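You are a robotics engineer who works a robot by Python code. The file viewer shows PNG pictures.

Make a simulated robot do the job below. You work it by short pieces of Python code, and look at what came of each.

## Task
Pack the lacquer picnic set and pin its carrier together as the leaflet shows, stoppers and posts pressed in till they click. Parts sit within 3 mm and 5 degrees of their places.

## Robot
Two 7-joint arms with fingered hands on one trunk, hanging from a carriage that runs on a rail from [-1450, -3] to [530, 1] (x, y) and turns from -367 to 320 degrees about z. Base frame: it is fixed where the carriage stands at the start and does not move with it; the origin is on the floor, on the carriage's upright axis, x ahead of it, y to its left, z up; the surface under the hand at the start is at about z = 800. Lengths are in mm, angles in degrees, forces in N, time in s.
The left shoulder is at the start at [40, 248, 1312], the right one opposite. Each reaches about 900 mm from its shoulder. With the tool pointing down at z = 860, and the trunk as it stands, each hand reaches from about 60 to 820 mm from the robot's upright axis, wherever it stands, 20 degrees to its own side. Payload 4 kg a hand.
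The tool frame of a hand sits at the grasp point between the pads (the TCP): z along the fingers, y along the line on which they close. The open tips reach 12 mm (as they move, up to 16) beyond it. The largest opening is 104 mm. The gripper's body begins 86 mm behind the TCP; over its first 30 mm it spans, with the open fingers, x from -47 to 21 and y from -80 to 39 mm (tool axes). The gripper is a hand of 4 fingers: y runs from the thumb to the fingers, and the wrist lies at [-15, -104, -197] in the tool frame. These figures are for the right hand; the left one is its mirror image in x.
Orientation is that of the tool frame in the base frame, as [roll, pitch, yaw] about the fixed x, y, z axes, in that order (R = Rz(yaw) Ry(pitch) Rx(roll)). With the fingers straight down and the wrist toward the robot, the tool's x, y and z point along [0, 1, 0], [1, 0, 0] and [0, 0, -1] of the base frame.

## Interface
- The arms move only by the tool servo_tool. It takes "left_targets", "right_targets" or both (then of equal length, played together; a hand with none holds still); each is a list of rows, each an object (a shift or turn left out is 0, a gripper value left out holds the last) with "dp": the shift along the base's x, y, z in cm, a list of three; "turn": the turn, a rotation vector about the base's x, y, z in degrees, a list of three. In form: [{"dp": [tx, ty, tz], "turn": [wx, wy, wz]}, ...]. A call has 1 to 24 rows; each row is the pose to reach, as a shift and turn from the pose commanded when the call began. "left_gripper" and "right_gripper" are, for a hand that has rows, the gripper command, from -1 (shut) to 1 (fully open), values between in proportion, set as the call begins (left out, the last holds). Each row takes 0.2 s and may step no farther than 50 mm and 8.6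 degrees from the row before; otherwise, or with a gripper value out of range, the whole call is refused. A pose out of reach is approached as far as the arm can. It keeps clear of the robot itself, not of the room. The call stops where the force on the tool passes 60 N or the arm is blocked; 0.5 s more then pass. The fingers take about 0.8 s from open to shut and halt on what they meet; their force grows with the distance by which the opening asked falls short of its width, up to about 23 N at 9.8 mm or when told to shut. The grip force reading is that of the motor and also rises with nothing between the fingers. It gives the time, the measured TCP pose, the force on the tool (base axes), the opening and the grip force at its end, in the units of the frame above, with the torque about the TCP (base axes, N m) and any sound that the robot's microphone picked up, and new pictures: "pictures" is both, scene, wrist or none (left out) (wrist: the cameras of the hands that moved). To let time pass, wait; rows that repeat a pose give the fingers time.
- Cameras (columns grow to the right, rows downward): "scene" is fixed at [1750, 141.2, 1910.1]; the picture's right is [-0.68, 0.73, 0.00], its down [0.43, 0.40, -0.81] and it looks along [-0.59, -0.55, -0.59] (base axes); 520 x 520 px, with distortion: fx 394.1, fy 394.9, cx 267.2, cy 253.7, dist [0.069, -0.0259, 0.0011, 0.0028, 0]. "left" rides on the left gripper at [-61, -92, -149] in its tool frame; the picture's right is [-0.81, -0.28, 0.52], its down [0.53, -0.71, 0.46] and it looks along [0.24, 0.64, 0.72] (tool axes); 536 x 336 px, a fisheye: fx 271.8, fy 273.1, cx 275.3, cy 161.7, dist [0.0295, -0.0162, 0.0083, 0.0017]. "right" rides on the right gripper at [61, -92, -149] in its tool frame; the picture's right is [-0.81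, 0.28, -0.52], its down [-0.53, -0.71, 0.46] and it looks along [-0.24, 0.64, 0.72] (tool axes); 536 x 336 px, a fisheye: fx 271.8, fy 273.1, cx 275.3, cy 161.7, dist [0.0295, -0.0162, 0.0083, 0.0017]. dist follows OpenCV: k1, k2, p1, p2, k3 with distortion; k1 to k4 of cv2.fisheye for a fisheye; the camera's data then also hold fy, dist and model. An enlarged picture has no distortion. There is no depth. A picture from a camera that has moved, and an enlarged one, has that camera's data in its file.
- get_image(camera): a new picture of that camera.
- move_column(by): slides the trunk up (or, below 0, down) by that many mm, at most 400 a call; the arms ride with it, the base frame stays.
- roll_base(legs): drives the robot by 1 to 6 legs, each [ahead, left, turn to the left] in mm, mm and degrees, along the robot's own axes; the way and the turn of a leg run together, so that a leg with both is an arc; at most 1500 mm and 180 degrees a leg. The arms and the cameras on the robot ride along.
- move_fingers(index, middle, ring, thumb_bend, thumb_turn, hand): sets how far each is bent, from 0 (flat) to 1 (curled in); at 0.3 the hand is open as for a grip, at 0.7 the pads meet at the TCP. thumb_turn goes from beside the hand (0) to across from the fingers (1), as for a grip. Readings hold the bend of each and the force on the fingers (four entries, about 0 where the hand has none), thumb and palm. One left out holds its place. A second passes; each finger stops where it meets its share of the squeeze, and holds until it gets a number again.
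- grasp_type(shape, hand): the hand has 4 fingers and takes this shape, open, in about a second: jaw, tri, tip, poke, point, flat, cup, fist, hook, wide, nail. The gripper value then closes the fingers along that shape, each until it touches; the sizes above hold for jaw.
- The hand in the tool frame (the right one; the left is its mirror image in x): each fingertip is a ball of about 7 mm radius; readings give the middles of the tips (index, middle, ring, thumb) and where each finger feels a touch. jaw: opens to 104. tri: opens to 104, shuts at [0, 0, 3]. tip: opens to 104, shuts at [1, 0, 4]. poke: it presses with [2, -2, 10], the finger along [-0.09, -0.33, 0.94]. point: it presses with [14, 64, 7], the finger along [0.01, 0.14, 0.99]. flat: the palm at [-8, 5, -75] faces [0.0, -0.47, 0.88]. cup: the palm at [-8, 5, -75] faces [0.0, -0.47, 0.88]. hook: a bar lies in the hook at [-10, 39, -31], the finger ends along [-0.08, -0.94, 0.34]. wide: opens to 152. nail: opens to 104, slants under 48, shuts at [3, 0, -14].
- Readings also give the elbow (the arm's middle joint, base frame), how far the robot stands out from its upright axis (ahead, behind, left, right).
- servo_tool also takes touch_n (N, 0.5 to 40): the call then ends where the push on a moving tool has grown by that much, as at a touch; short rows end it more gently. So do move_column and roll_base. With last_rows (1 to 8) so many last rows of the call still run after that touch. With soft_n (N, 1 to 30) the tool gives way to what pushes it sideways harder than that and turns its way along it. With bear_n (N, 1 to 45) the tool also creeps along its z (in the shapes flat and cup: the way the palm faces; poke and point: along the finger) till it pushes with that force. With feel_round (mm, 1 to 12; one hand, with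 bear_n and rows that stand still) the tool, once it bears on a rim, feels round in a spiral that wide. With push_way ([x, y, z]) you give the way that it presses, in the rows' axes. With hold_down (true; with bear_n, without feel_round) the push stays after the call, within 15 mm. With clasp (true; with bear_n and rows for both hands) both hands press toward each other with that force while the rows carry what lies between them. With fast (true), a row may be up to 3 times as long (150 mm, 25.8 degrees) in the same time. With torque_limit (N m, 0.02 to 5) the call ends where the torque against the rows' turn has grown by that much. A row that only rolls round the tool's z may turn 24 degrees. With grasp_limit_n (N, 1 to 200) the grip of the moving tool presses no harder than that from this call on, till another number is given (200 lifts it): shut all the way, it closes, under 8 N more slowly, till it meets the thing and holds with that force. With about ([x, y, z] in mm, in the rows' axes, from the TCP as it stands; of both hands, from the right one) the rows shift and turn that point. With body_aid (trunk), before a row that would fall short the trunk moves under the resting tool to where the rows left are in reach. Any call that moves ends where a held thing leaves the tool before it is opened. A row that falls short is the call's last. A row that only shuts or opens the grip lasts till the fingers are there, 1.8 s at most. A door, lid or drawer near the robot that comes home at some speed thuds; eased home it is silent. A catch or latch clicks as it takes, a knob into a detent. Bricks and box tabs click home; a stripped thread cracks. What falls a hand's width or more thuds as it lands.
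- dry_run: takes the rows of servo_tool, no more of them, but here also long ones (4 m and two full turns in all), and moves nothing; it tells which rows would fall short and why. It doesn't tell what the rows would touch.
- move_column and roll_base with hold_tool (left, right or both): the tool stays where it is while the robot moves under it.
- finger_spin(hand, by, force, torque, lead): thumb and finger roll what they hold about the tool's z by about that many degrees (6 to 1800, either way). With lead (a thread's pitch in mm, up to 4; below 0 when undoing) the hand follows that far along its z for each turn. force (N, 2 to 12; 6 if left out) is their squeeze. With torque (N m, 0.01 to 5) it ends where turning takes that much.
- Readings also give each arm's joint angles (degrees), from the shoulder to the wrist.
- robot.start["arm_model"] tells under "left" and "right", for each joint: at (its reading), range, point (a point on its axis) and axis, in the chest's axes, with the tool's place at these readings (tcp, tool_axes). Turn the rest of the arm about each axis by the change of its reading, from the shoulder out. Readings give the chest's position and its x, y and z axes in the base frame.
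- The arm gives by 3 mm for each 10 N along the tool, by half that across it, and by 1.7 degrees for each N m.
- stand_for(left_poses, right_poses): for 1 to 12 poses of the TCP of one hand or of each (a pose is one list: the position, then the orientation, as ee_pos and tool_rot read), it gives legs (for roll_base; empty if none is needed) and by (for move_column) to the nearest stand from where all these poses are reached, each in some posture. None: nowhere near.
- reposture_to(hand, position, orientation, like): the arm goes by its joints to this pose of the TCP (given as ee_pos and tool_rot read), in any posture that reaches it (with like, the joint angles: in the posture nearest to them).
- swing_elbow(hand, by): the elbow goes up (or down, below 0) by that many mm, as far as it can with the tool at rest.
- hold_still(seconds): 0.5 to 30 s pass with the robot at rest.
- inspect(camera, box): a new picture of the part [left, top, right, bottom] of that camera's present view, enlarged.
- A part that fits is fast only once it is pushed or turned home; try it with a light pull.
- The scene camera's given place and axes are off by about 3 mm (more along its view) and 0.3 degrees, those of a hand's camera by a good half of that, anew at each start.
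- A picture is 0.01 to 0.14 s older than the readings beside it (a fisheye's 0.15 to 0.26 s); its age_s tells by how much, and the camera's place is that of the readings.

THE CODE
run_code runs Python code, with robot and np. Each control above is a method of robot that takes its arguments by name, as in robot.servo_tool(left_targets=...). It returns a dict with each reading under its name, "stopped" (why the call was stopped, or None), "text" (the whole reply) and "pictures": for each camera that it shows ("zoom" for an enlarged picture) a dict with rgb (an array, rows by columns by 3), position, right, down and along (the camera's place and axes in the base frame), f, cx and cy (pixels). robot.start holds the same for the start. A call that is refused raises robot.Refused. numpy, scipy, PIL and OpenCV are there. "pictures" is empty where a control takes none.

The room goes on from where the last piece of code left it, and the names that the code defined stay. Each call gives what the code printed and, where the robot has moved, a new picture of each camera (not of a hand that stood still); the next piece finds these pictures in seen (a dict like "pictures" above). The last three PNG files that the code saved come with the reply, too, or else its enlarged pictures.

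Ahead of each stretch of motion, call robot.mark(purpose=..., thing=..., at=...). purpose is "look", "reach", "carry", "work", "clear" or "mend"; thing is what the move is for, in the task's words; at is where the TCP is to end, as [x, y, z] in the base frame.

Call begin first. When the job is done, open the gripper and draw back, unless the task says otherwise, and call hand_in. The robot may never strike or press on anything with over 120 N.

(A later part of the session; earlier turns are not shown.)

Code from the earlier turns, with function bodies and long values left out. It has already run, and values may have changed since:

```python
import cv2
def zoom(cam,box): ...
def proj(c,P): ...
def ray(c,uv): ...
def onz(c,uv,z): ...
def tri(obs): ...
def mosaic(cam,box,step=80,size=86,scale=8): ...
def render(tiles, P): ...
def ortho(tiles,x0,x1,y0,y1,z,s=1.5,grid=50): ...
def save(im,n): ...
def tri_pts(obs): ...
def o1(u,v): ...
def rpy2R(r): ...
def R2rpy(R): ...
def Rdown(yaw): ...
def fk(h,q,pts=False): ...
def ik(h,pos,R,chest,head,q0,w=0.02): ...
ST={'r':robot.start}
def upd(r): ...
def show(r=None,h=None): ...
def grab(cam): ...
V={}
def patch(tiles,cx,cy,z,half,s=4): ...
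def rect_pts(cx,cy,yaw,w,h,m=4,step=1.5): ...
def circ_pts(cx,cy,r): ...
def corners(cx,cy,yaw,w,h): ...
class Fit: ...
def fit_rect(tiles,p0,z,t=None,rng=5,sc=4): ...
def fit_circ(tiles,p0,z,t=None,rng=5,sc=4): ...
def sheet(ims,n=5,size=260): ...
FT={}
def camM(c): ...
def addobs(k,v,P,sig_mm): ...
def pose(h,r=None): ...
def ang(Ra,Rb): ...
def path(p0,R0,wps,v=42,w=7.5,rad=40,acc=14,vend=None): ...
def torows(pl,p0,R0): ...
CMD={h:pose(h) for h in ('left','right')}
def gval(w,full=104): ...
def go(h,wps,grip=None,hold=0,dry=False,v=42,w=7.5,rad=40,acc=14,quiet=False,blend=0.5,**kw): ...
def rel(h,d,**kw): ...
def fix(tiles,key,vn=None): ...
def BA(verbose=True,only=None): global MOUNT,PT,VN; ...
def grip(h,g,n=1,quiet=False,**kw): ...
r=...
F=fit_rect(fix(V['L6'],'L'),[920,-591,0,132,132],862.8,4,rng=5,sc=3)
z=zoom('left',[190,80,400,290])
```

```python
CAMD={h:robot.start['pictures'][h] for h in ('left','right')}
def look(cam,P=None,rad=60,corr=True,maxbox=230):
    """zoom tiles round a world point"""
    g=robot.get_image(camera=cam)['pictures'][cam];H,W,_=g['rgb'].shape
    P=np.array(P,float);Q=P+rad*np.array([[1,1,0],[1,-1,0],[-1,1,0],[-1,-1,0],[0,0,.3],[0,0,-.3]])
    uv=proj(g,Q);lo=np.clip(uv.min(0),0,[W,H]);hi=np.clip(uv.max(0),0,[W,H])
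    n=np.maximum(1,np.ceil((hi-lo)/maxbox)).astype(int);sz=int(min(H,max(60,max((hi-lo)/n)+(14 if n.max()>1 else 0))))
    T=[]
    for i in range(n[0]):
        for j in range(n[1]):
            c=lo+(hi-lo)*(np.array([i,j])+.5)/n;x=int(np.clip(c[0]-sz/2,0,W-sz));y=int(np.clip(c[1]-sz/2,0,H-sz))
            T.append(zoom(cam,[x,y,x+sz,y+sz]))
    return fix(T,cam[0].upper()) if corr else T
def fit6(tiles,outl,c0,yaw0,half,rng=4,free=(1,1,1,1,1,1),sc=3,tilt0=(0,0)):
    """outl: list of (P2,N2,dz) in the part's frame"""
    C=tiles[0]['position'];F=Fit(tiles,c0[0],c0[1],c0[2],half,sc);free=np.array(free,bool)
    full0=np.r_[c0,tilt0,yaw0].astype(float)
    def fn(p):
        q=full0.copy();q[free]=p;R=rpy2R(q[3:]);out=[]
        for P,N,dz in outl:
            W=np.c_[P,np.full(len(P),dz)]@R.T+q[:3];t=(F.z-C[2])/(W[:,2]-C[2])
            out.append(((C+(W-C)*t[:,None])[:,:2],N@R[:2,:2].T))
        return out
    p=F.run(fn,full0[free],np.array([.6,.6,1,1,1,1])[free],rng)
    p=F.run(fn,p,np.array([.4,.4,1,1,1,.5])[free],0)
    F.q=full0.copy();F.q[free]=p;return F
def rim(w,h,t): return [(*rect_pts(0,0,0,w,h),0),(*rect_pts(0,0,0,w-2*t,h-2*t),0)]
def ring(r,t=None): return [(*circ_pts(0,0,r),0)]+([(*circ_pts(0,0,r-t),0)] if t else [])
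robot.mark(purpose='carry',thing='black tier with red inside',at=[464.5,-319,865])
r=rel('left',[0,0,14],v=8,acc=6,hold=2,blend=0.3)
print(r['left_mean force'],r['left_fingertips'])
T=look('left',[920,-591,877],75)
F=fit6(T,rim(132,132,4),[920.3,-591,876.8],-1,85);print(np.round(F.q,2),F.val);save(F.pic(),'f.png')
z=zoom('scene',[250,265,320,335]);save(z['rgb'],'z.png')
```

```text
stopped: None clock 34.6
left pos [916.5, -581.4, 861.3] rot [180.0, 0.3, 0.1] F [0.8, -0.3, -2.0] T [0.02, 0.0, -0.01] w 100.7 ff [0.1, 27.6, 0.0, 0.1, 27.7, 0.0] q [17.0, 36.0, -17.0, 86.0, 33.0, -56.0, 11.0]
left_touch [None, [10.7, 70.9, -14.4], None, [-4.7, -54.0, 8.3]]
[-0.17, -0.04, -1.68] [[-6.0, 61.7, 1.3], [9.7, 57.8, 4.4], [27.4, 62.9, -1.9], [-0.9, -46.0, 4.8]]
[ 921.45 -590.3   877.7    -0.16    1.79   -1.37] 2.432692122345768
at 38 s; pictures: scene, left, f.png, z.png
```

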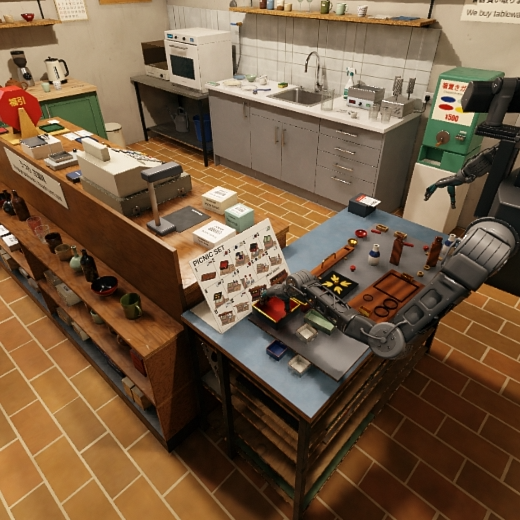

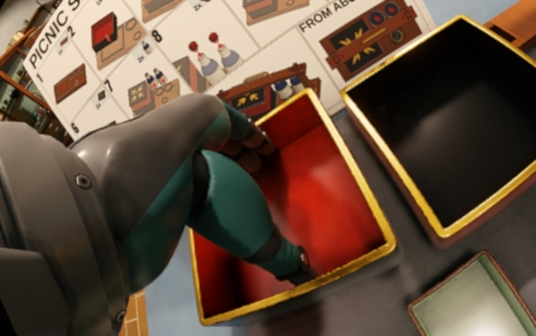

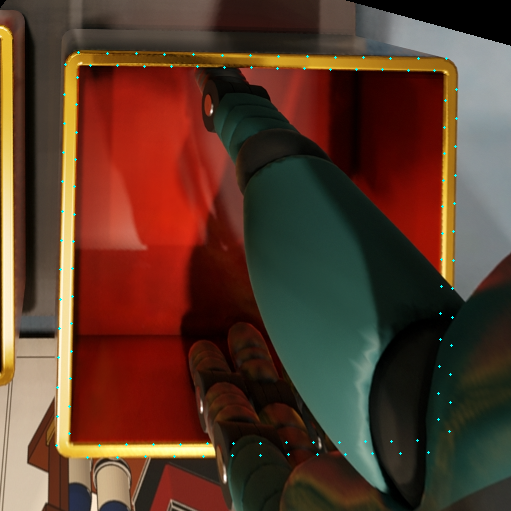

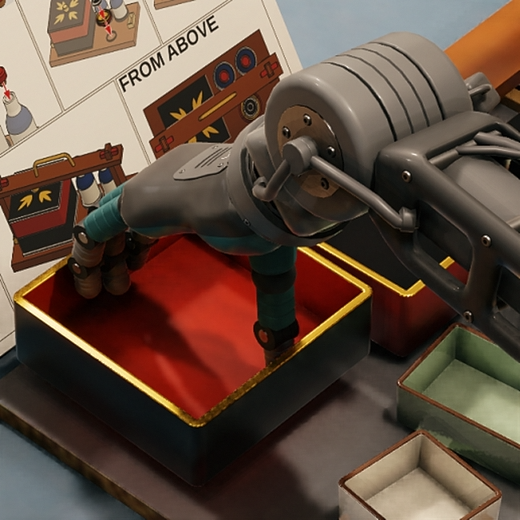

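```python
def inhand(h,q):
    p,R=CMD[h];return R.T@(np.array(q[:3])-p),R.T@rpy2R(q[3:])
def tcp_for(ih,pos,Rpart):
    R=Rpart@ih[1].T;return np.array(pos)-R@ih[0],R
ih=inhand('left',F.q);print(np.round(ih[0],1))
Rt=Rdown(-3.6+1.4)
pt=np.array([468.5,-327.4,912])-Rt@ih[0]
p0=CMD['left'][0]
r=go('left',[([p0[0],p0[1],925],None),([pt[0],pt[1],930],Rt),(pt,None)],v=36,acc=10,hold=2,blend=0.3)
print(r['left_mean force'],r['left_fingertips'])
T=look('left',[455,-325,880],100,corr=False);V['L7']=T;T=fix(T,'L')
F=fit6(T,rim(132,132,4),[468.5,-327.4,912],-3.6,85);print(np.round(F.q,2),F.val);save(F.pic(),'f.png')
Fs=fit_rect(V['L7'],[386.5,-322.5,-3.6,21,47],849.2,3,rng=3);print(np.round(Fs.p,2))
save(ortho(T,340,580,-430,-230,837,4),'o.png')
```

```text
[  5.    8.1 -16.2]
stopped: None clock 45.6
left pos [463.4, -317.8, 897.1] rot [-179.9, 0.2, -1.8] F [-0.8, -0.2, -1.9] T [0.01, -0.02, 0.02] w 100.6 ff [0.0, 27.1, 0.0, 0.1, 27.0, 0.0] q [3.0, 5.0, -63.0, 116.0, -26.0, -92.0, 54.0]
left_touch [None, [11.4, 71.1, -14.9], None, [-3.0, -54.8, 6.3]]
[-0.22, 0.45, -2.28] [[-6.0, 61.7, 1.3], [11.1, 58.6, 4.6], [27.4, 62.9, -1.9], [-0.9, -46.0, 4.8]]
[ 468.35 -326.12  911.59    0.75    1.44   -3.32] 2.456385246206641
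[ 385.09 -320.25   -4.04   20.81   46.7 ]
at 47 s; pictures: scene, left, f.png, o.png
```

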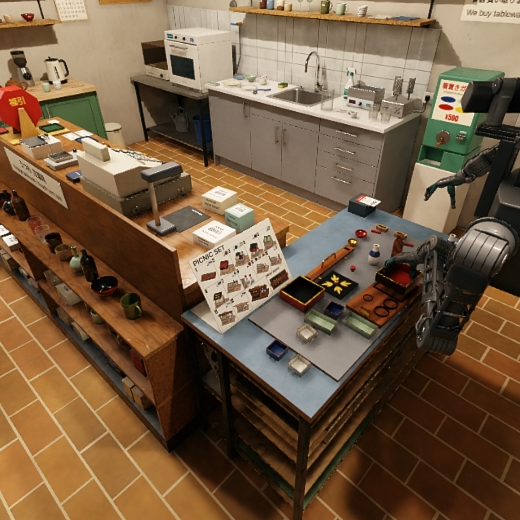

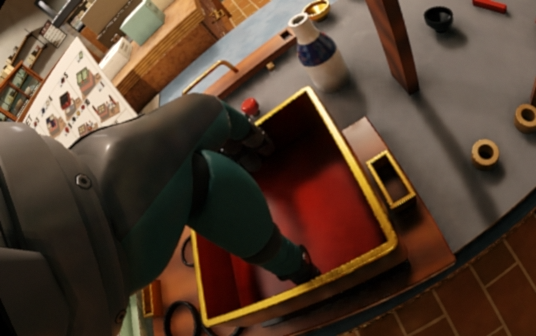

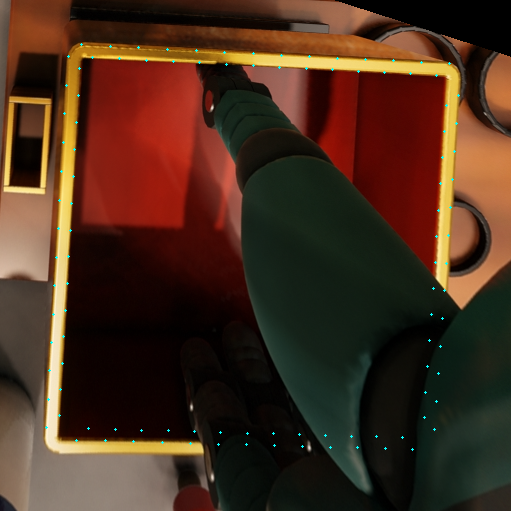

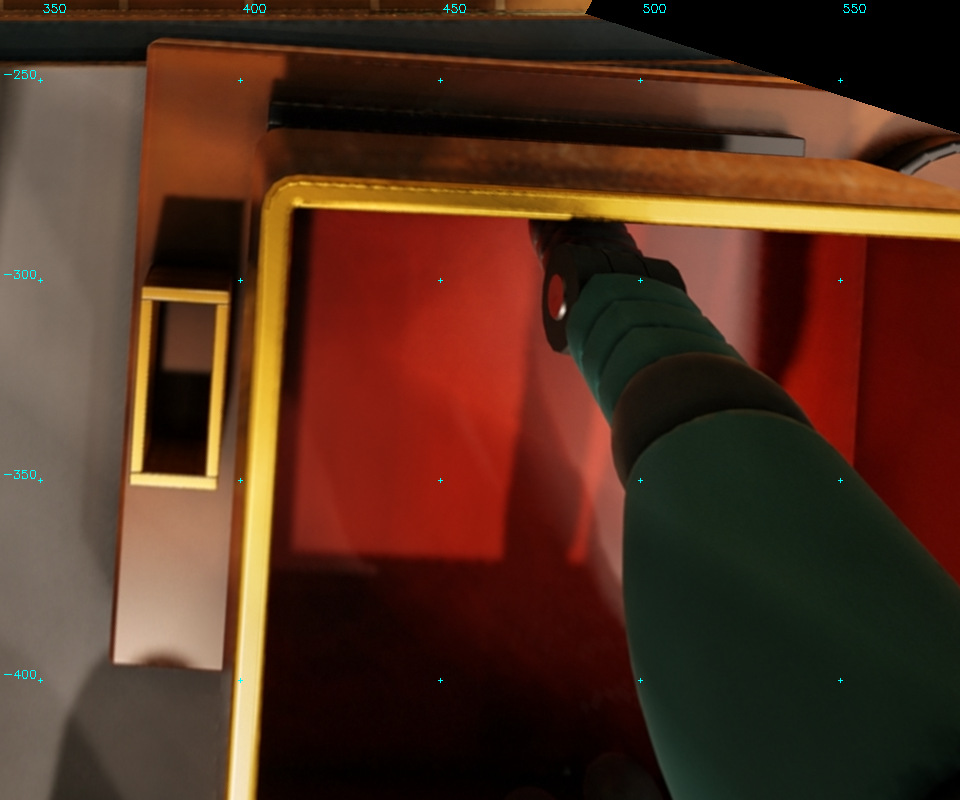

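```python
def fv(v): return fix(V[v],v[0],VN.get(v))
def orthoR(tiles,c,yaw,a0,a1,b0,b1,z,s=4,grid=10):
    A,B=np.meshgrid(np.arange(a0,a1,1/s),np.arange(b1,b0,-1/s));t=np.radians(yaw)
    P=np.stack([c[0]+A*np.cos(t)-B*np.sin(t),c[1]+A*np.sin(t)+B*np.cos(t),np.full_like(A,z)],-1)
    im=render(tiles,P).copy()
    if grid:
        for ga in range(int(np.ceil(a0/grid)*grid),int(a1),grid):
            u=int(round((ga-a0)*s))
            if ga%(2*grid)==0: cv2.putText(im,str(ga),(u-8,12),0,0.4,(0,255,255),1)
            for gb in range(int(np.ceil(b0/grid)*grid),int(b1),grid):
                cv2.circle(im,(u,int(round((b1-gb)*s))),1,(0,255,255),-1)
        for gb in range(int(np.ceil(b0/grid)*grid),int(b1),grid):
            if gb%(2*grid)==0: cv2.putText(im,str(gb),(2,int(round((b1-gb)*s))+4),0,0.4,(0,255,255),1)
    return im
BC=(PT['sockW']+PT['sockE'])/2;d=PT['sockE']-PT['sockW'];BY=np.degrees(np.arctan2(d[1],d[0]));print(BC,BY,np.linalg.norm(d))
save(orthoR(fv('R0'),BC,BY,-170,170,-90,90,836,4),'a.png')
save(orthoR(fv('S0'),BC,BY,-170,170,-90,90,836,4),'b.png')
```

```text
[ 536.01632894 -332.09010526  849.17717397] -3.655681533578924 299.6308246609531
at 47 s; pictures: a.png, b.png
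```

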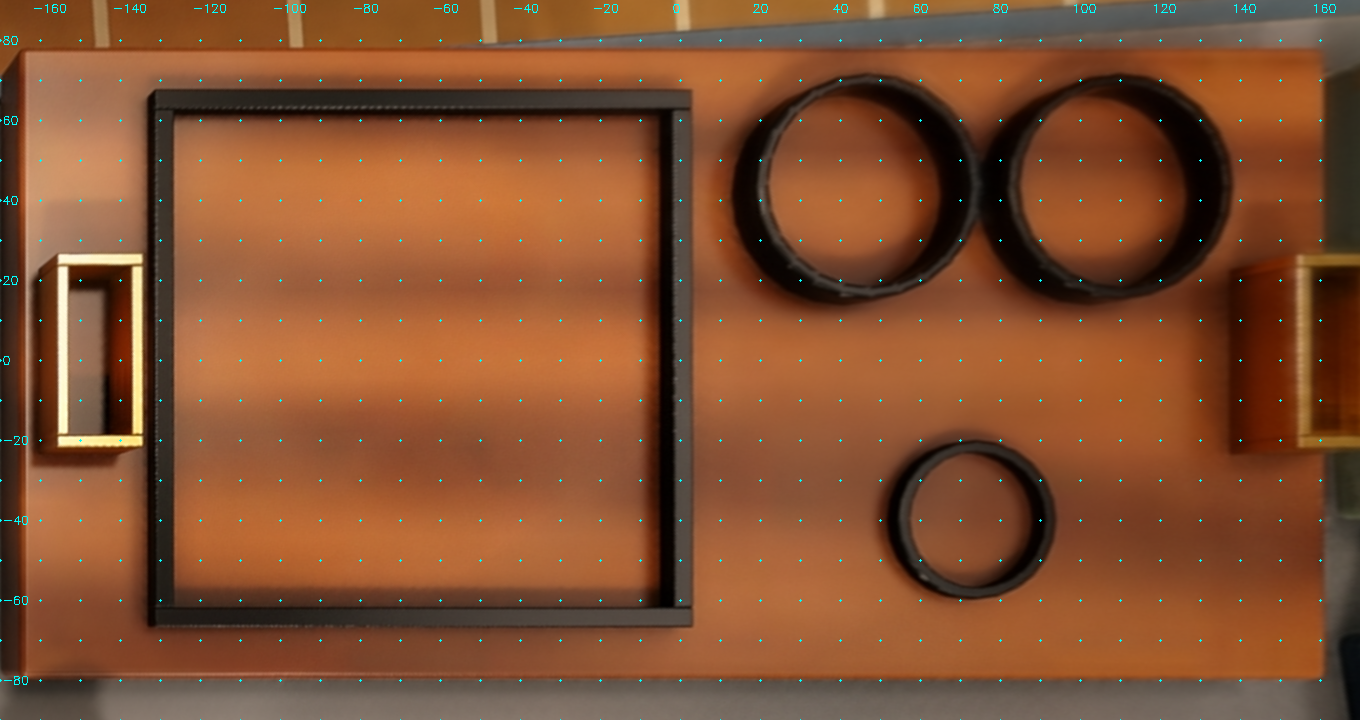

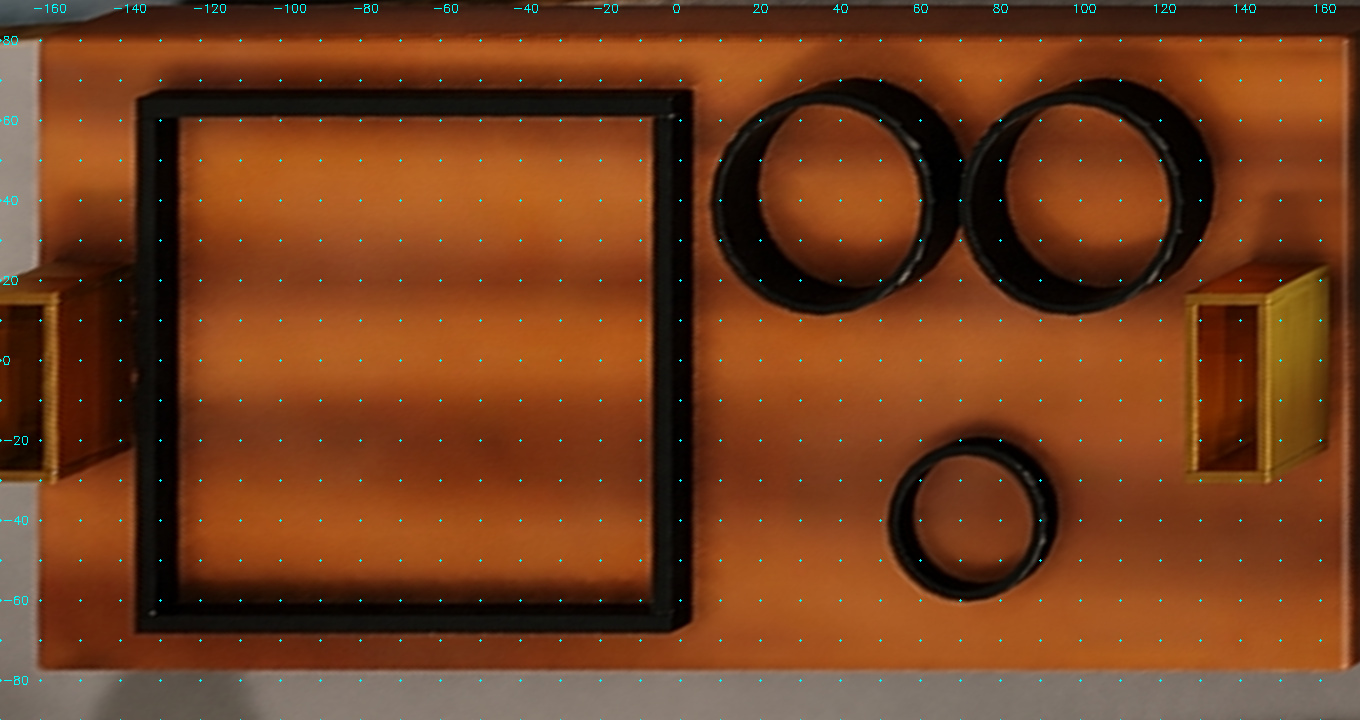

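```python
ih=inhand('left',F.q)
pt,Rt=tcp_for(ih,[470,-326.2,896],rpy2R([0,0,-3.85]))
r=go('left',[(pt,Rt)],v=14,acc=8,blend=0.2,quiet=True)
r=rel('left',[0,0,-14],v=3,acc=3,touch_n=3)
p,R=pose('left');print('rim now',np.round(p+R@ih[0],1))
```

```text
!! short by [-1.1  0.5  2. ] 0.3
stopped: stopped in row 5 (left hand): the force on the tool changed by as much as was asked; the commanded pose now lies on the row's line, as far along as the tool got clock 51.6
left pos [464.6, -318.5, 868.5] rot [179.3, -1.4, -2.3] F [0.9, 0.4, 0.6] T [0.11, -0.03, 0.08] w 101.1 ff [0.0, 27.3, 0.0, 0.0, 26.9, 0.0] q [2.0, 6.0, -64.0, 112.0, -28.0, -88.0, 56.0]
left_touch [None, [11.3, 71.7, -13.4], None, [1.4, -53.5, 6.1]]
rim now [ 468.9 -325.7  884.1]
at 52 s; pictures: scene, left
```

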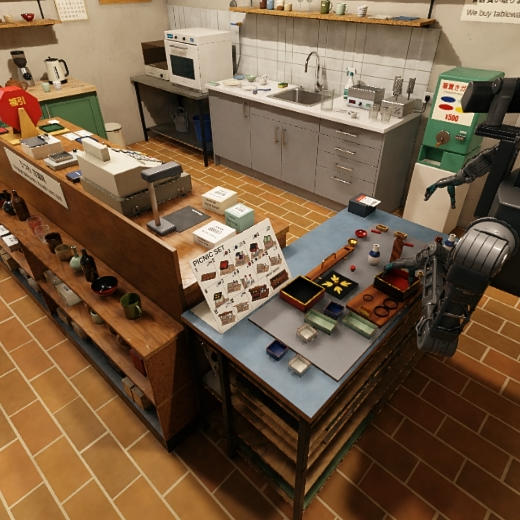

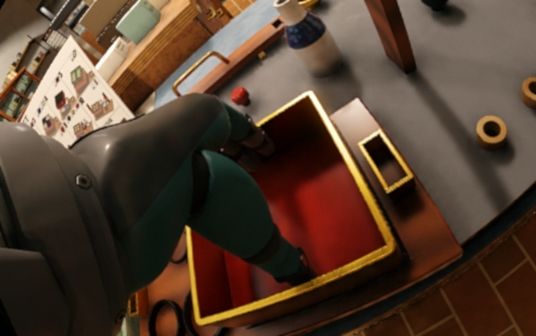

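```python
robot.mark(purpose='clear',thing='black tier with red inside',at=[500,-330,950])
r=grip('left',gval(66,152))
r=go('left',[(CMD['left'][0]+[0,0,45],None),([500,-330,950],Rdown(-15))],v=36,hold=2,blend=0.3)
T=look('left',[455,-325,870],100,corr=False);V['L8']=T;T=fix(T,'L')
F=fit6(T,rim(132,132,4),[469.5,-326.5,884.5],-3.7,85);print(np.round(F.q,2),F.val);save(F.pic(),'f.png')
Fs=fit_rect(V['L8'],[386.5,-322.5,-3.6,21,47],849.2,3,rng=3);print(np.round(Fs.p,2))
z=zoom('scene',[365,245,435,315]);save(z['rgb'],'z.png')
```

```text
stopped: None clock 52.8
left pos [464.4, -318.8, 868.7] rot [179.0, -1.3, -2.3] F [-0.7, -1.8, -0.3] T [0.02, -0.01, 0.0] w 70.7 ff [0.0, 0.0, 0.0, 0.0, 1.5, 0.0] q [2.0, 6.0, -64.0, 112.0, -28.0, -88.0, 56.0]
left_touch [None, None, None, [-0.5, -54.6, -15.8]]
 tips [[-6.3, 43.3, 3.6], [10.7, 42.6, 4.0], [27.2, 43.7, -0.3], [-0.8, -41.9, 3.5]] gf 3.7
stopped: None clock 55.0
left pos [500.3, -331.3, 949.5] rot [179.8, 0.1, -15.2] F [0.0, -0.3, -0.4] T [0.01, 0.0, 0.0] w 66.4 ff [0.1, 0.0, 0.0, 0.0, 0.1, 0.0] q [6.0, 11.0, -57.0, 128.0, -13.0, -93.0, 38.0]
[ 471.42 -325.39  885.97   -0.33   -2.48   -3.47] 2.6515103905183155
[ 386.53 -319.99   -3.7    20.49   46.81]
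at 55 s; pictures: scene, left, f.png, z.png
```

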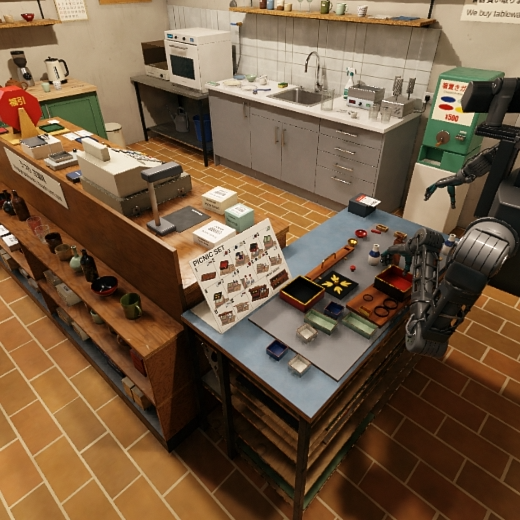

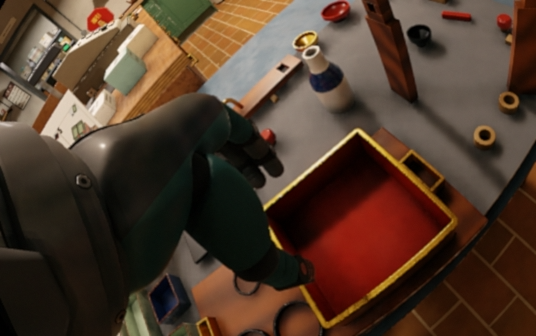

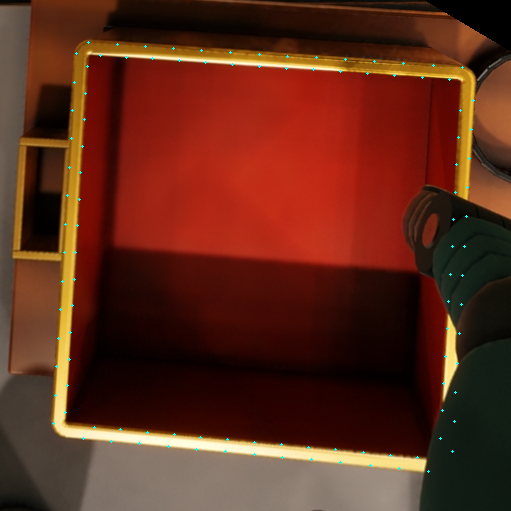

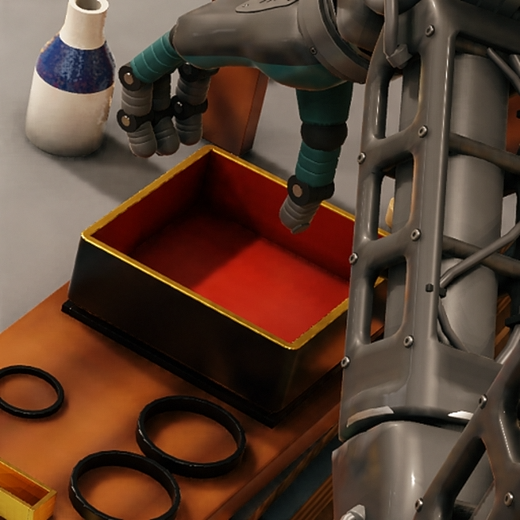

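```python
TS=look('scene',[470,-326,870],80,maxbox=90)
F2=fit6(TS,rim(132,132,4),[471,-326,886],-3.7,85,free=(1,1,0,1,1,1));print(np.round(F2.q,2),F2.val)
def drawbox(c,im,q,w,h,H,col=(0,255,255)):
    R=rpy2R(q[3:]);cs=np.array([[1,1],[-1,1],[-1,-1],[1,-1]])*[w/2,h/2]
    for dz in (0,-H):
        uv=proj(c,np.c_[cs,np.full(4,dz)]@R.T+q[:3])
        for u,v in uv*2: cv2.drawMarker(im,(int(round(u)),int(round(v))),col,0,9,1)
z=fix([zoom('scene',[368,258,424,314])],'S')[0];im=cv2.resize((255*(z['rgb']/255.)**0.6).astype(np.uint8),None,fx=2,fy=2,interpolation=cv2.INTER_CUBIC)
drawbox(z,im,np.array([470.6,-327.5,885,0,0,-3.7]),132,132,46);save(im,'z.png')
```

```text
[ 473.5  -327.27  886.      0.26   -1.12   -4.25] 1.9226294991934116
at 55 s; pictures: z.png
```

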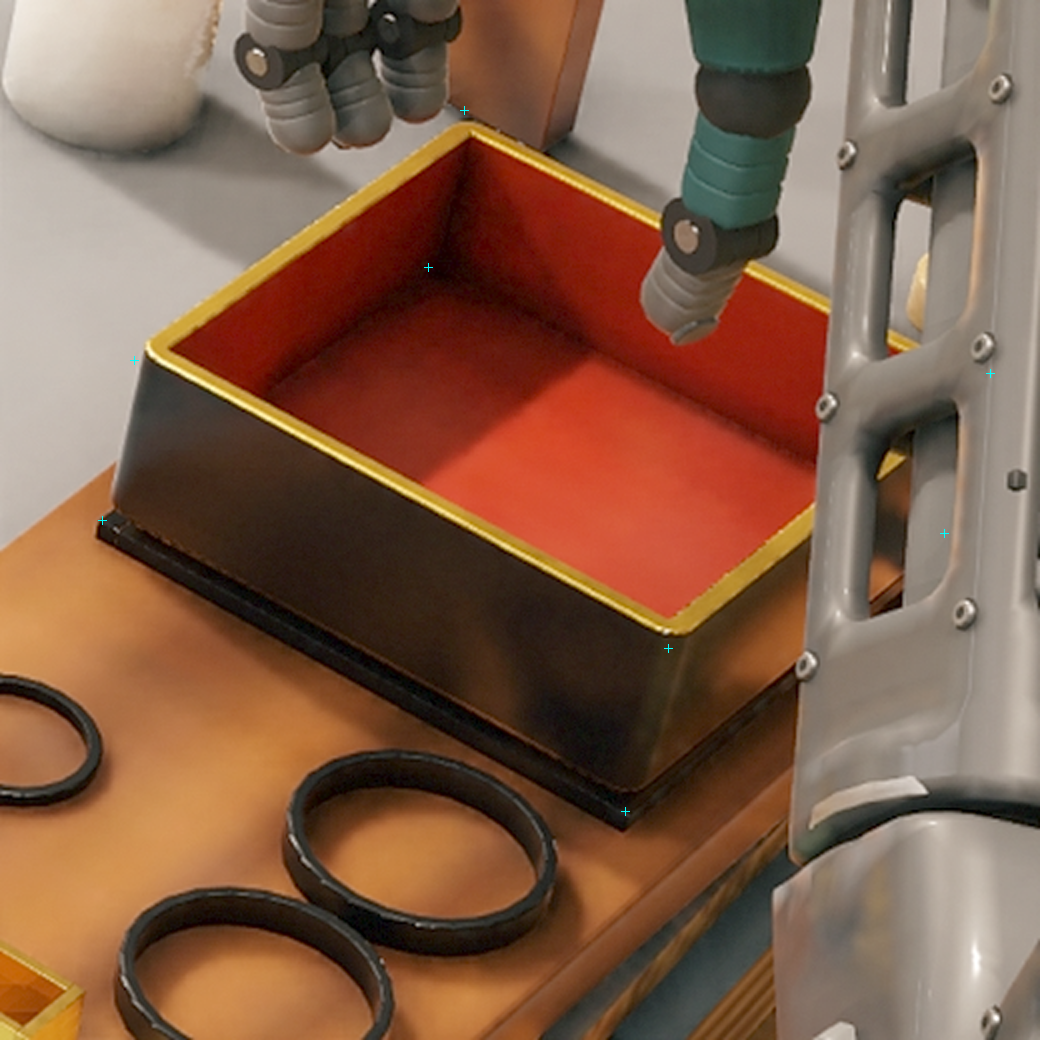

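```python
robot.mark(purpose='mend',thing='black tier with red inside',at=[415,-322,880])
r=upd(robot.grasp_type(shape='tip',hand='left'));print(r['left_fingertips'],r['left_gripper_width'],r['left_bend'])
r=go('left',[([445,-324,925],Rdown(-3.7))],grip=gval(32),v=20,hold=2,blend=0.3);print(r['left_fingertips'],r['left_gripper_width'],r['left_bend'])
z=zoom('scene',[365,235,425,295]);save(cv2.resize((255*(z['rgb']/255.)**0.7).astype(np.uint8),None,fx=1.5,fy=1.5,interpolation=cv2.INTER_CUBIC),'z.png')
```

```text
[[-1.3, 54.6, 4.4], [8.3, -4.8, -42.8], [24.6, -6.9, -53.9], [-0.1, -59.0, 0.8]] 93.7 [0.32, 0.9, 0.94, 0.35, 0.98]
stopped: None clock 57.7
left pos [445.0, -321.5, 926.8] rot [179.9, 0.1, -4.3] F [0.5, 0.1, 0.1] T [0.01, 0.01, 0.01] w 30.5 ff [0.0, 0.0, 0.1, 0.0, 0.0, 0.0] q [5.0, 1.0, -63.0, 117.0, -26.0, -95.0, 50.0]
[[0.4, 22.9, 3.3], [8.7, -4.1, -46.7], [24.9, -7.1, -55.4], [-0.2, -24.3, 3.1]] 30.5 [0.57, 0.93, 0.95, 0.58, 1.0]
at 58 s; pictures: scene, left, z.png
```

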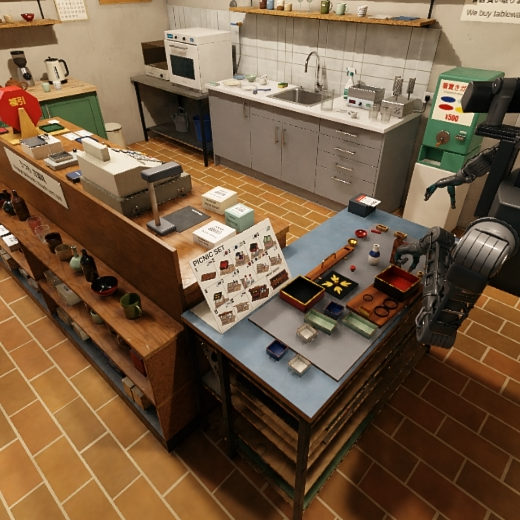

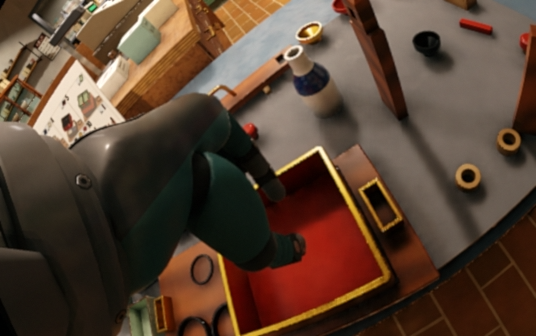

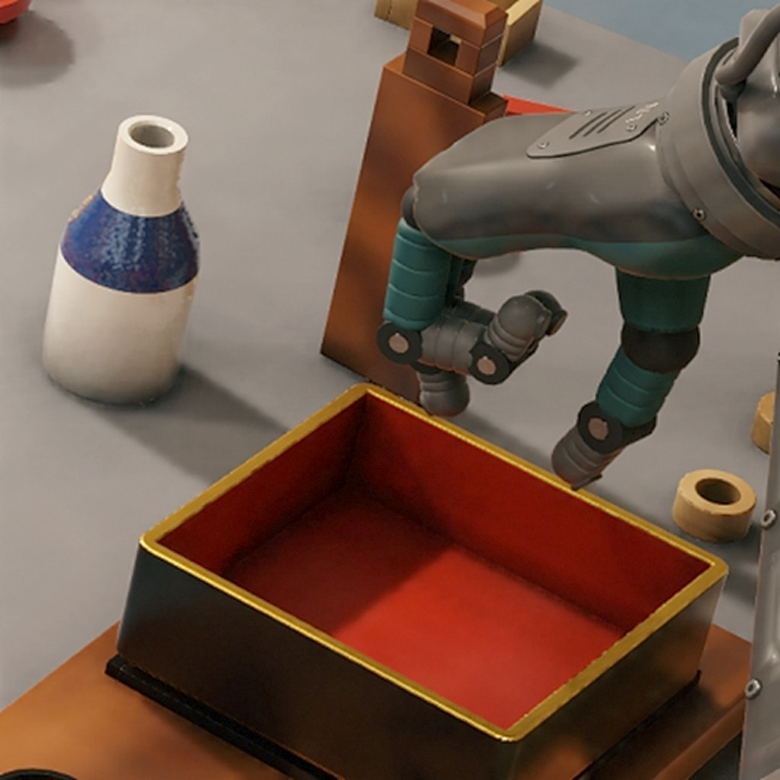

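```python
def profile(tiles,h,x,y0=-80,y1=80,z0=-90,z1=25,s=5,pr=None):
    p,R=pr or pose(h);Y,Z=np.meshgrid(np.arange(y1,y0,-1/s),np.arange(z0,z1,1/s))
    P=np.stack([np.full_like(Y,x),Y,Z],-1)@R.T+p;im=render(tiles,P);im=(255*(im/255.)**0.65).astype(np.uint8).copy()
    for gy in range(y0,y1+1,10):
        u=int((y1-gy)*s);cv2.putText(im,str(gy),(u-8,12),0,0.4,(0,255,255),1)
        for gz in range(z0,z1,10): cv2.circle(im,(u,int((gz-z0)*s)),1,(0,255,255),-1)
    for gz in range(z0,z1,10): cv2.putText(im,str(gz),(2,int((gz-z0)*s)+4),0,0.4,(0,255,255),1)
    for t in ST['r'][h+'_fingertips']:
        if abs(t[0]-x)<6: cv2.circle(im,(int((y1-t[1])*s),int((t[2]-z0)*s)),7*s,(255,0,255),1)
    return im
TS=look('scene',CMD['left'][0]+[0,0,30],70,maxbox=90)
save(np.hstack([profile(TS,'left',0),profile(TS,'left',25)]),'p.png')
TL=look('left',CMD['left'][0]+[0,0,20],50)
save(profile(TL,'left',0),'p2.png')
```

```text
at 58 s; pictures: p.png, p2.png
```

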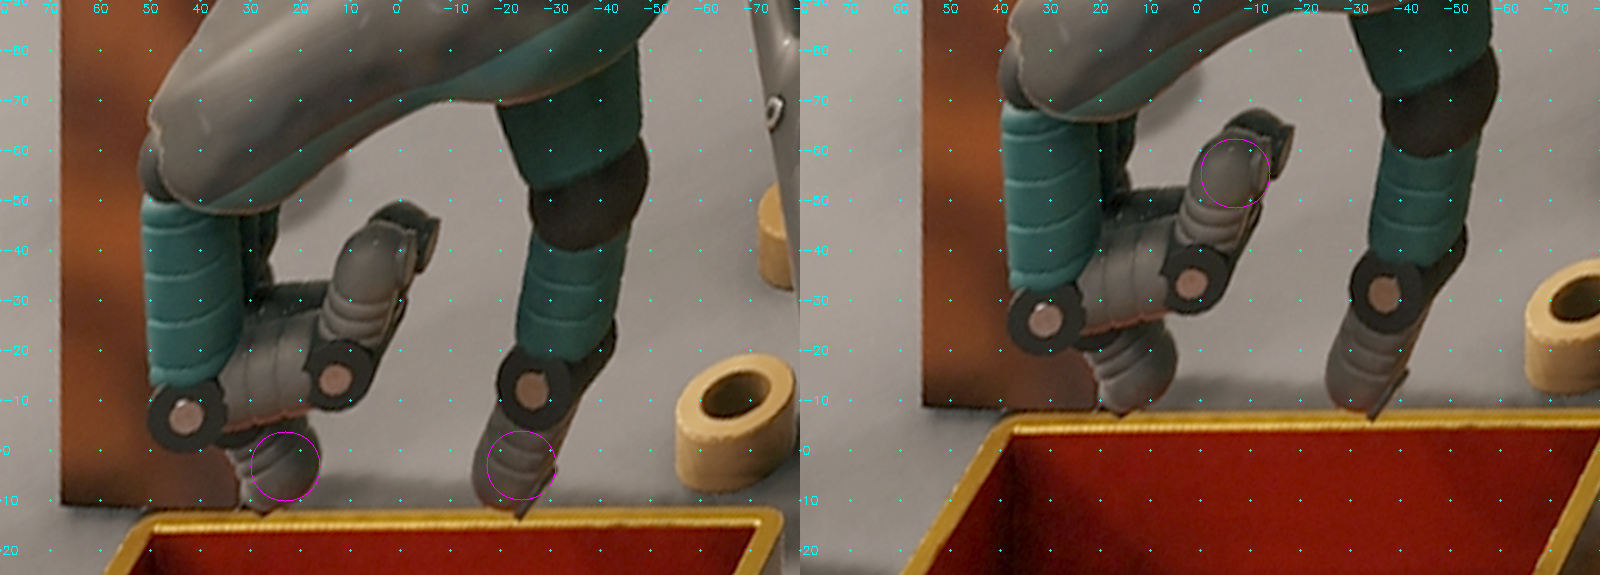

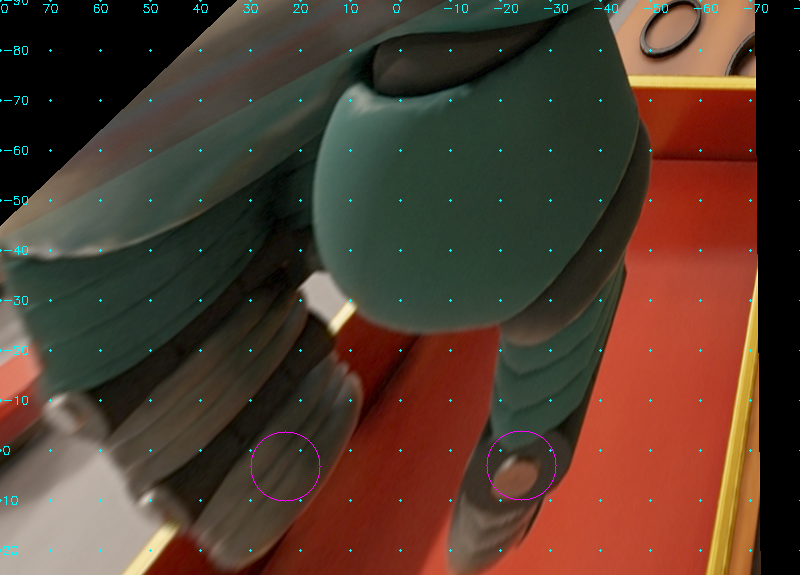

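```python
r=go('left',[([428,-322.5,900],None),([424,-322.3,876],None)],v=16,acc=8,blend=0.3)
ax=np.array([np.cos(np.radians(BY)),np.sin(np.radians(BY)),0]);ay=np.array([-ax[1],ax[0],0])
r=rel('left',-ax*9,v=2,acc=2,touch_n=2.5,hold=1,blend=0.3)
T=look('left',[460,-325,880],80)
F=fit6(T,rim(132,132,4),[470,-326,885],-3.7,85);print(np.round(F.q,2),F.val);save(F.pic(),'f.png')
```

```text
stopped: None clock 59.1
left pos [424.3, -323.2, 876.1] rot [179.9, 0.1, -4.3] F [0.3, -0.3, 0.2] T [0.0, 0.0, 0.0] w 32.2 ff [0.0, 0.0, 0.1, 0.0, 0.1, 0.0] q [4.0, 0.0, -64.0, 108.0, -28.0, -88.0, 54.0]
stopped: None clock 60.6
left pos [415.8, -323.8, 876.6] rot [179.8, 0.1, -4.3] F [0.4, 0.0, -0.4] T [0.0, -0.02, -0.01] w 32.2 ff [0.4, 0.0, 0.0, 0.0, 0.1, 0.1] q [5.0, -1.0, -65.0, 106.0, -28.0, -88.0, 55.0]
left_touch [[-8.3, 29.1, -5.7], None, None, None]
[ 466.99 -326.12  883.47   -1.06    0.21   -3.83] 1.9295230761798503
at 61 s; pictures: scene, left, f.png
```

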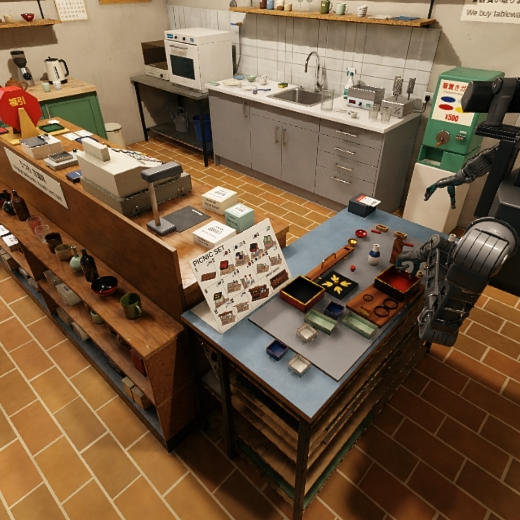

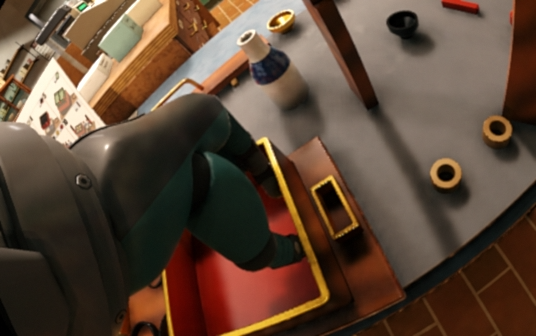

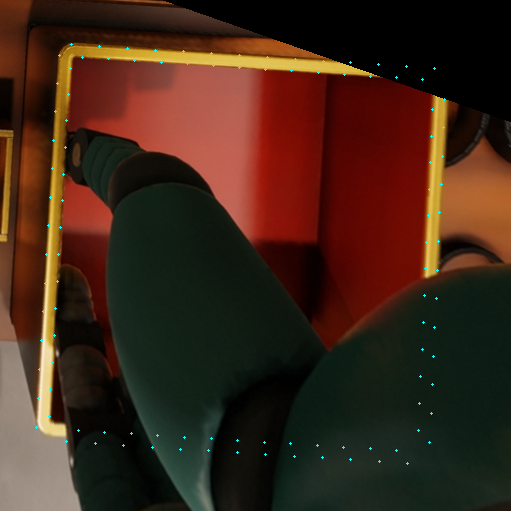

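```python
def gam(im,g=0.6,f=1):
    im=(255*(im/255.)**g).astype(np.uint8)
    return cv2.resize(im,None,fx=f,fy=f,interpolation=cv2.INTER_CUBIC) if f!=1 else im
z=fix([zoom('scene',[368,258,424,314])],'S')[0];im=gam(z['rgb'],.6,2)
drawbox(z,im,np.array([470.6,-327.5,885,0,0,-3.7]),132,132,46);save(im,'z.png')
```

```text
at 61 s; pictures: z.png
```

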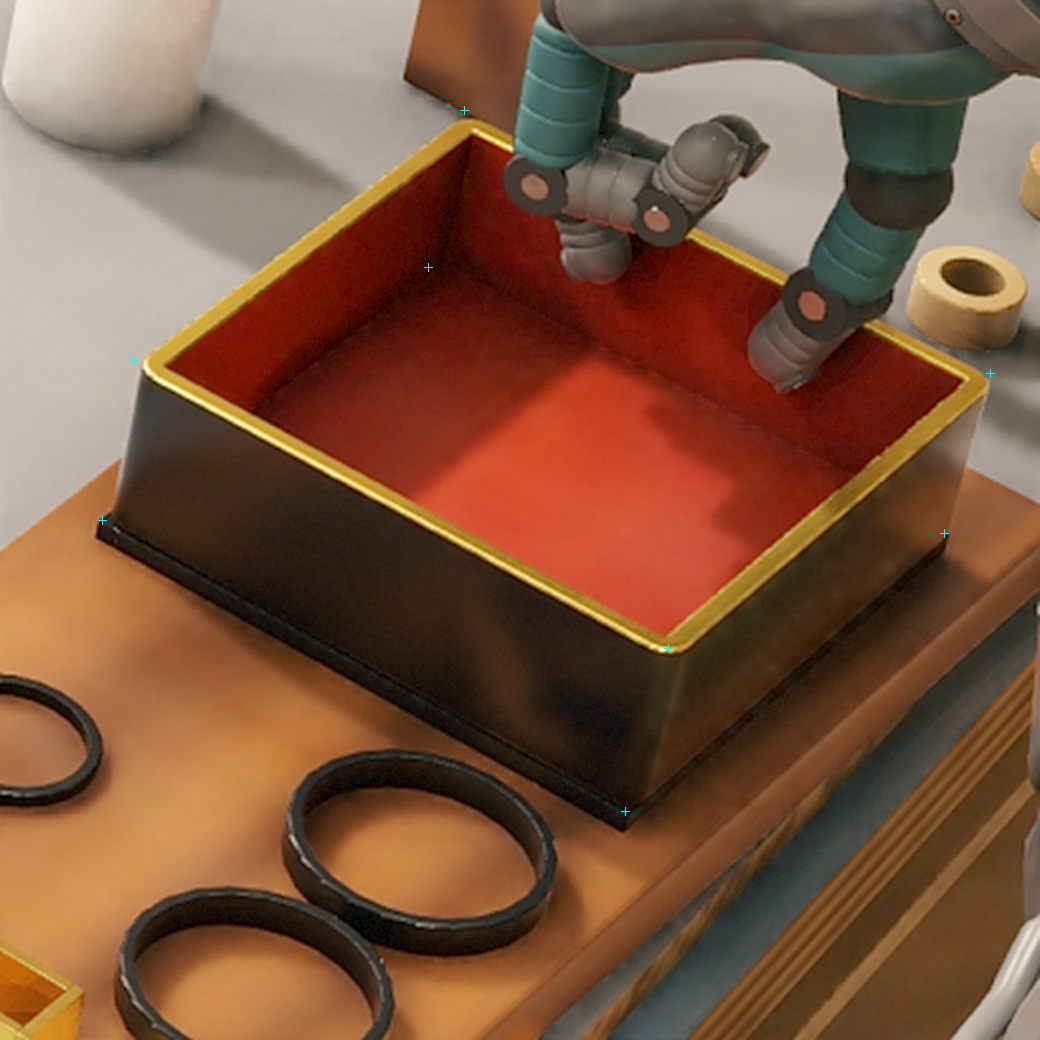

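```python
def dirv(yaw): t=np.radians(yaw);return np.array([np.cos(t),np.sin(t),0])
robot.mark(purpose='reach',thing='white dish',at=[923.4,-414,836])
p0=CMD['left'][0]
r=go('left',[(p0+[10,0,12],None),([450,-328,945],None),([860,-405,945],Rdown(-8)),([923.4,-414,880],None)],hold=2,blend=0.3,rad=50)
def meas(name,q0,outl,half,cam='left',free=(1,1,1,0,0,1),rng=4,rad=None,sc=4):
    T=look(cam,q0[:3],rad or half*.9);F=fit6(T,outl,q0[:3],q0[3],half,free=free,rng=rng,sc=sc);F.T=T
    print(name,np.round(F.q,2),round(F.val,2));return F
DISH=rim(58.3,58.3,2.2)
F=meas('w2',[919.5,-441.8,840.3,-8],DISH,42);save(F.pic(),'f.png')
```

```text
stopped: None clock 64.4
left pos [922.3, -414.3, 880.9] rot [180.0, 0.1, -7.8] F [-0.5, 0.0, 0.0] T [0.02, -0.03, -0.03] w 31.4 ff [0.1, 0.1, 0.0, 0.0, 0.0, 0.1] q [-23.0, 55.0, 2.0, 117.0, 42.0, -49.0, 15.0]
w2 [ 919.07 -439.65  840.1     0.      0.     -7.33] 1.81
at 64 s; pictures: scene, left, f.png
```

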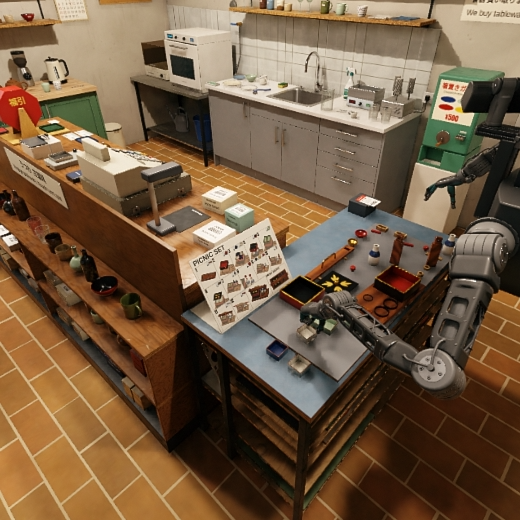

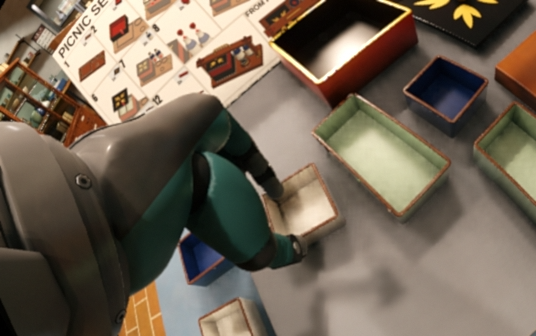

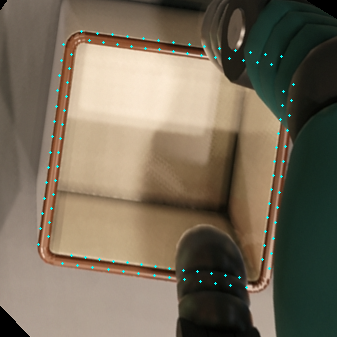

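```python
c=np.array([919.2,-440.3,835.5]);yaw=-7.7
r=go('left',[(c+28*dirv(yaw+90),Rdown(yaw))],v=22,acc=10,blend=0.3,quiet=True)
r=grip('left',-1,grasp_limit_n=16)
robot.mark(purpose='carry',thing='white dish',at=[438,-327,868])
r=rel('left',[0,0,25],v=14,acc=8,hold=2,blend=0.3);print(r['left_mean force'],r['left_fingertips'])
F=meas('w2',[919.2,-440.3,865.3,-7.7],DISH,42,free=(1,1,1,1,1,1));save(F.pic(),'f.png')
z=zoom('scene',[285,305,335,355]);save(z['rgb'],'z.png')
```

```text
stopped: None clock 67.5
left pos [924.0, -412.0, 835.5] rot [180.0, 0.1, -7.7] F [-0.7, 0.4, -0.6] T [0.0, 0.02, 0.03] w 0.0 ff [9.9, 0.0, 0.0, 0.1, 9.6, 0.0] q [-21.0, 52.0, -3.0, 111.0, 39.0, -44.0, 12.0]
left_touch [[-0.7, 2.0, 4.0], None, None, [0.1, -1.3, 3.4]]
 tips [[-1.1, 5.6, 4.1], [10.0, -4.0, -48.3], [25.2, -5.9, -56.4], [0.4, -7.9, 3.1]] gf 16.2
stopped: None clock 68.7
left pos [925.1, -413.3, 859.7] rot [180.0, 0.1, -7.7] F [0.0, -0.3, -0.4] T [0.05, 0.0, -0.03] w 0.0 ff [15.6, 0.1, 0.0, 0.0, 15.5, 0.0] q [-22.0, 54.0, -0.0, 114.0, 40.0, -46.0, 14.0]
left_touch [[-1.5, 2.0, 3.1], None, None, [-0.3, -1.5, 2.3]]
[0.0, -0.02, -0.73] [[-1.1, 5.6, 4.1], [8.7, -3.5, -57.5], [25.7, -5.0, -65.8], [0.0, -5.7, 1.6]]
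w2 [ 914.64 -436.25  865.73   -0.43    0.15   -9.9 ] 0.67
at 69 s; pictures: scene, left, f.png, z.png
```

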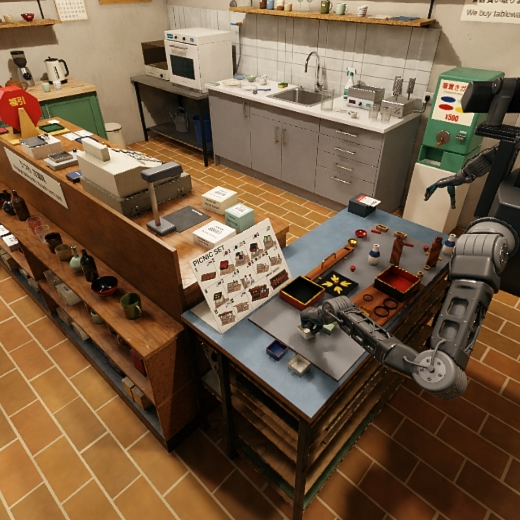

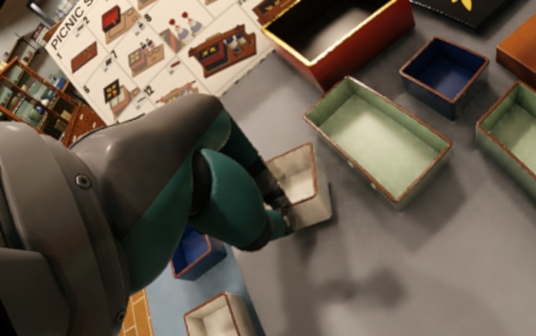

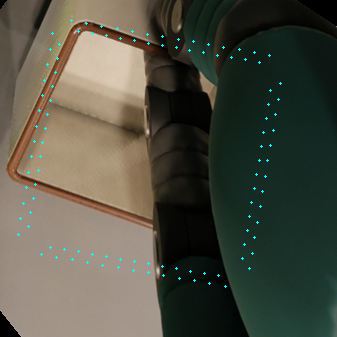

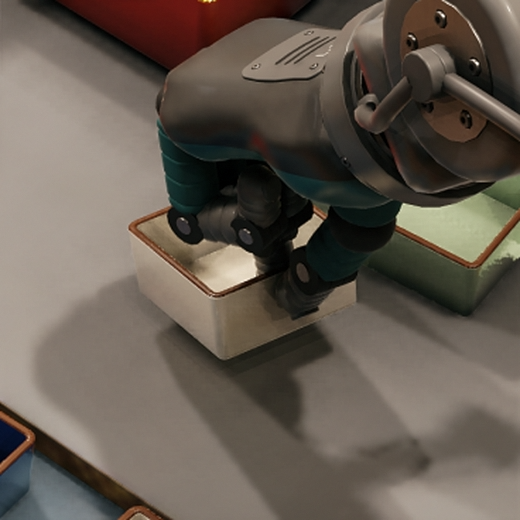

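```python
def fit_multi(T,outl,inits,half,free=(1,1,1,1,1,1),rng=3,sc=4):
    best=None
    for q in inits:
        F=fit6(T,outl,q[:3],q[5],half,free=free,rng=rng,sc=sc,tilt0=q[3:5])
        if best is None or F.val>best.val: best=F
    best.T=T;return best
def pinch_inits(h,arm=28,up=8,tilts=(0,8,16,24),yaws=(0,-6,6),side=1):
    p,R=CMD[h];yaw=R2rpy(R)[2];c=p+R@np.array([0,0,3]);out=[]
    for t in tilts:
        for dy in yaws:
            Rp=R@Rdown(0).T@rpy2R([side*t,0,dy]);out.append(np.r_[c+Rp@np.array([0,-side*arm,up]),R2rpy(Rp)])
    return out
T=look('left',[919,-440,860],42)
F=fit_multi(T,DISH,pinch_inits('left',yaws=(0,-7)),46);print(np.round(F.q,2),F.val);save(F.pic(),'f.png')
z=fix([zoom('scene',[290,308,330,348])],'S')[0];im=gam(z['rgb'],.8,2);drawbox(z,im,F.q,58.3,58.3,28);save(cv2.resize(im,(600,600),interpolation=cv2.INTER_AREA),'z.png')
print(ST['r']['left_fingertips'])
```

```text
[ 917.73 -462.35  825.67    4.49    2.41  -22.86] 1.4933493015025592
[[-1.1, 5.6, 4.1], [8.7, -3.5, -57.5], [25.7, -5.0, -65.8], [0.0, -5.7, 1.6]]
at 69 s; pictures: f.png, z.png
```

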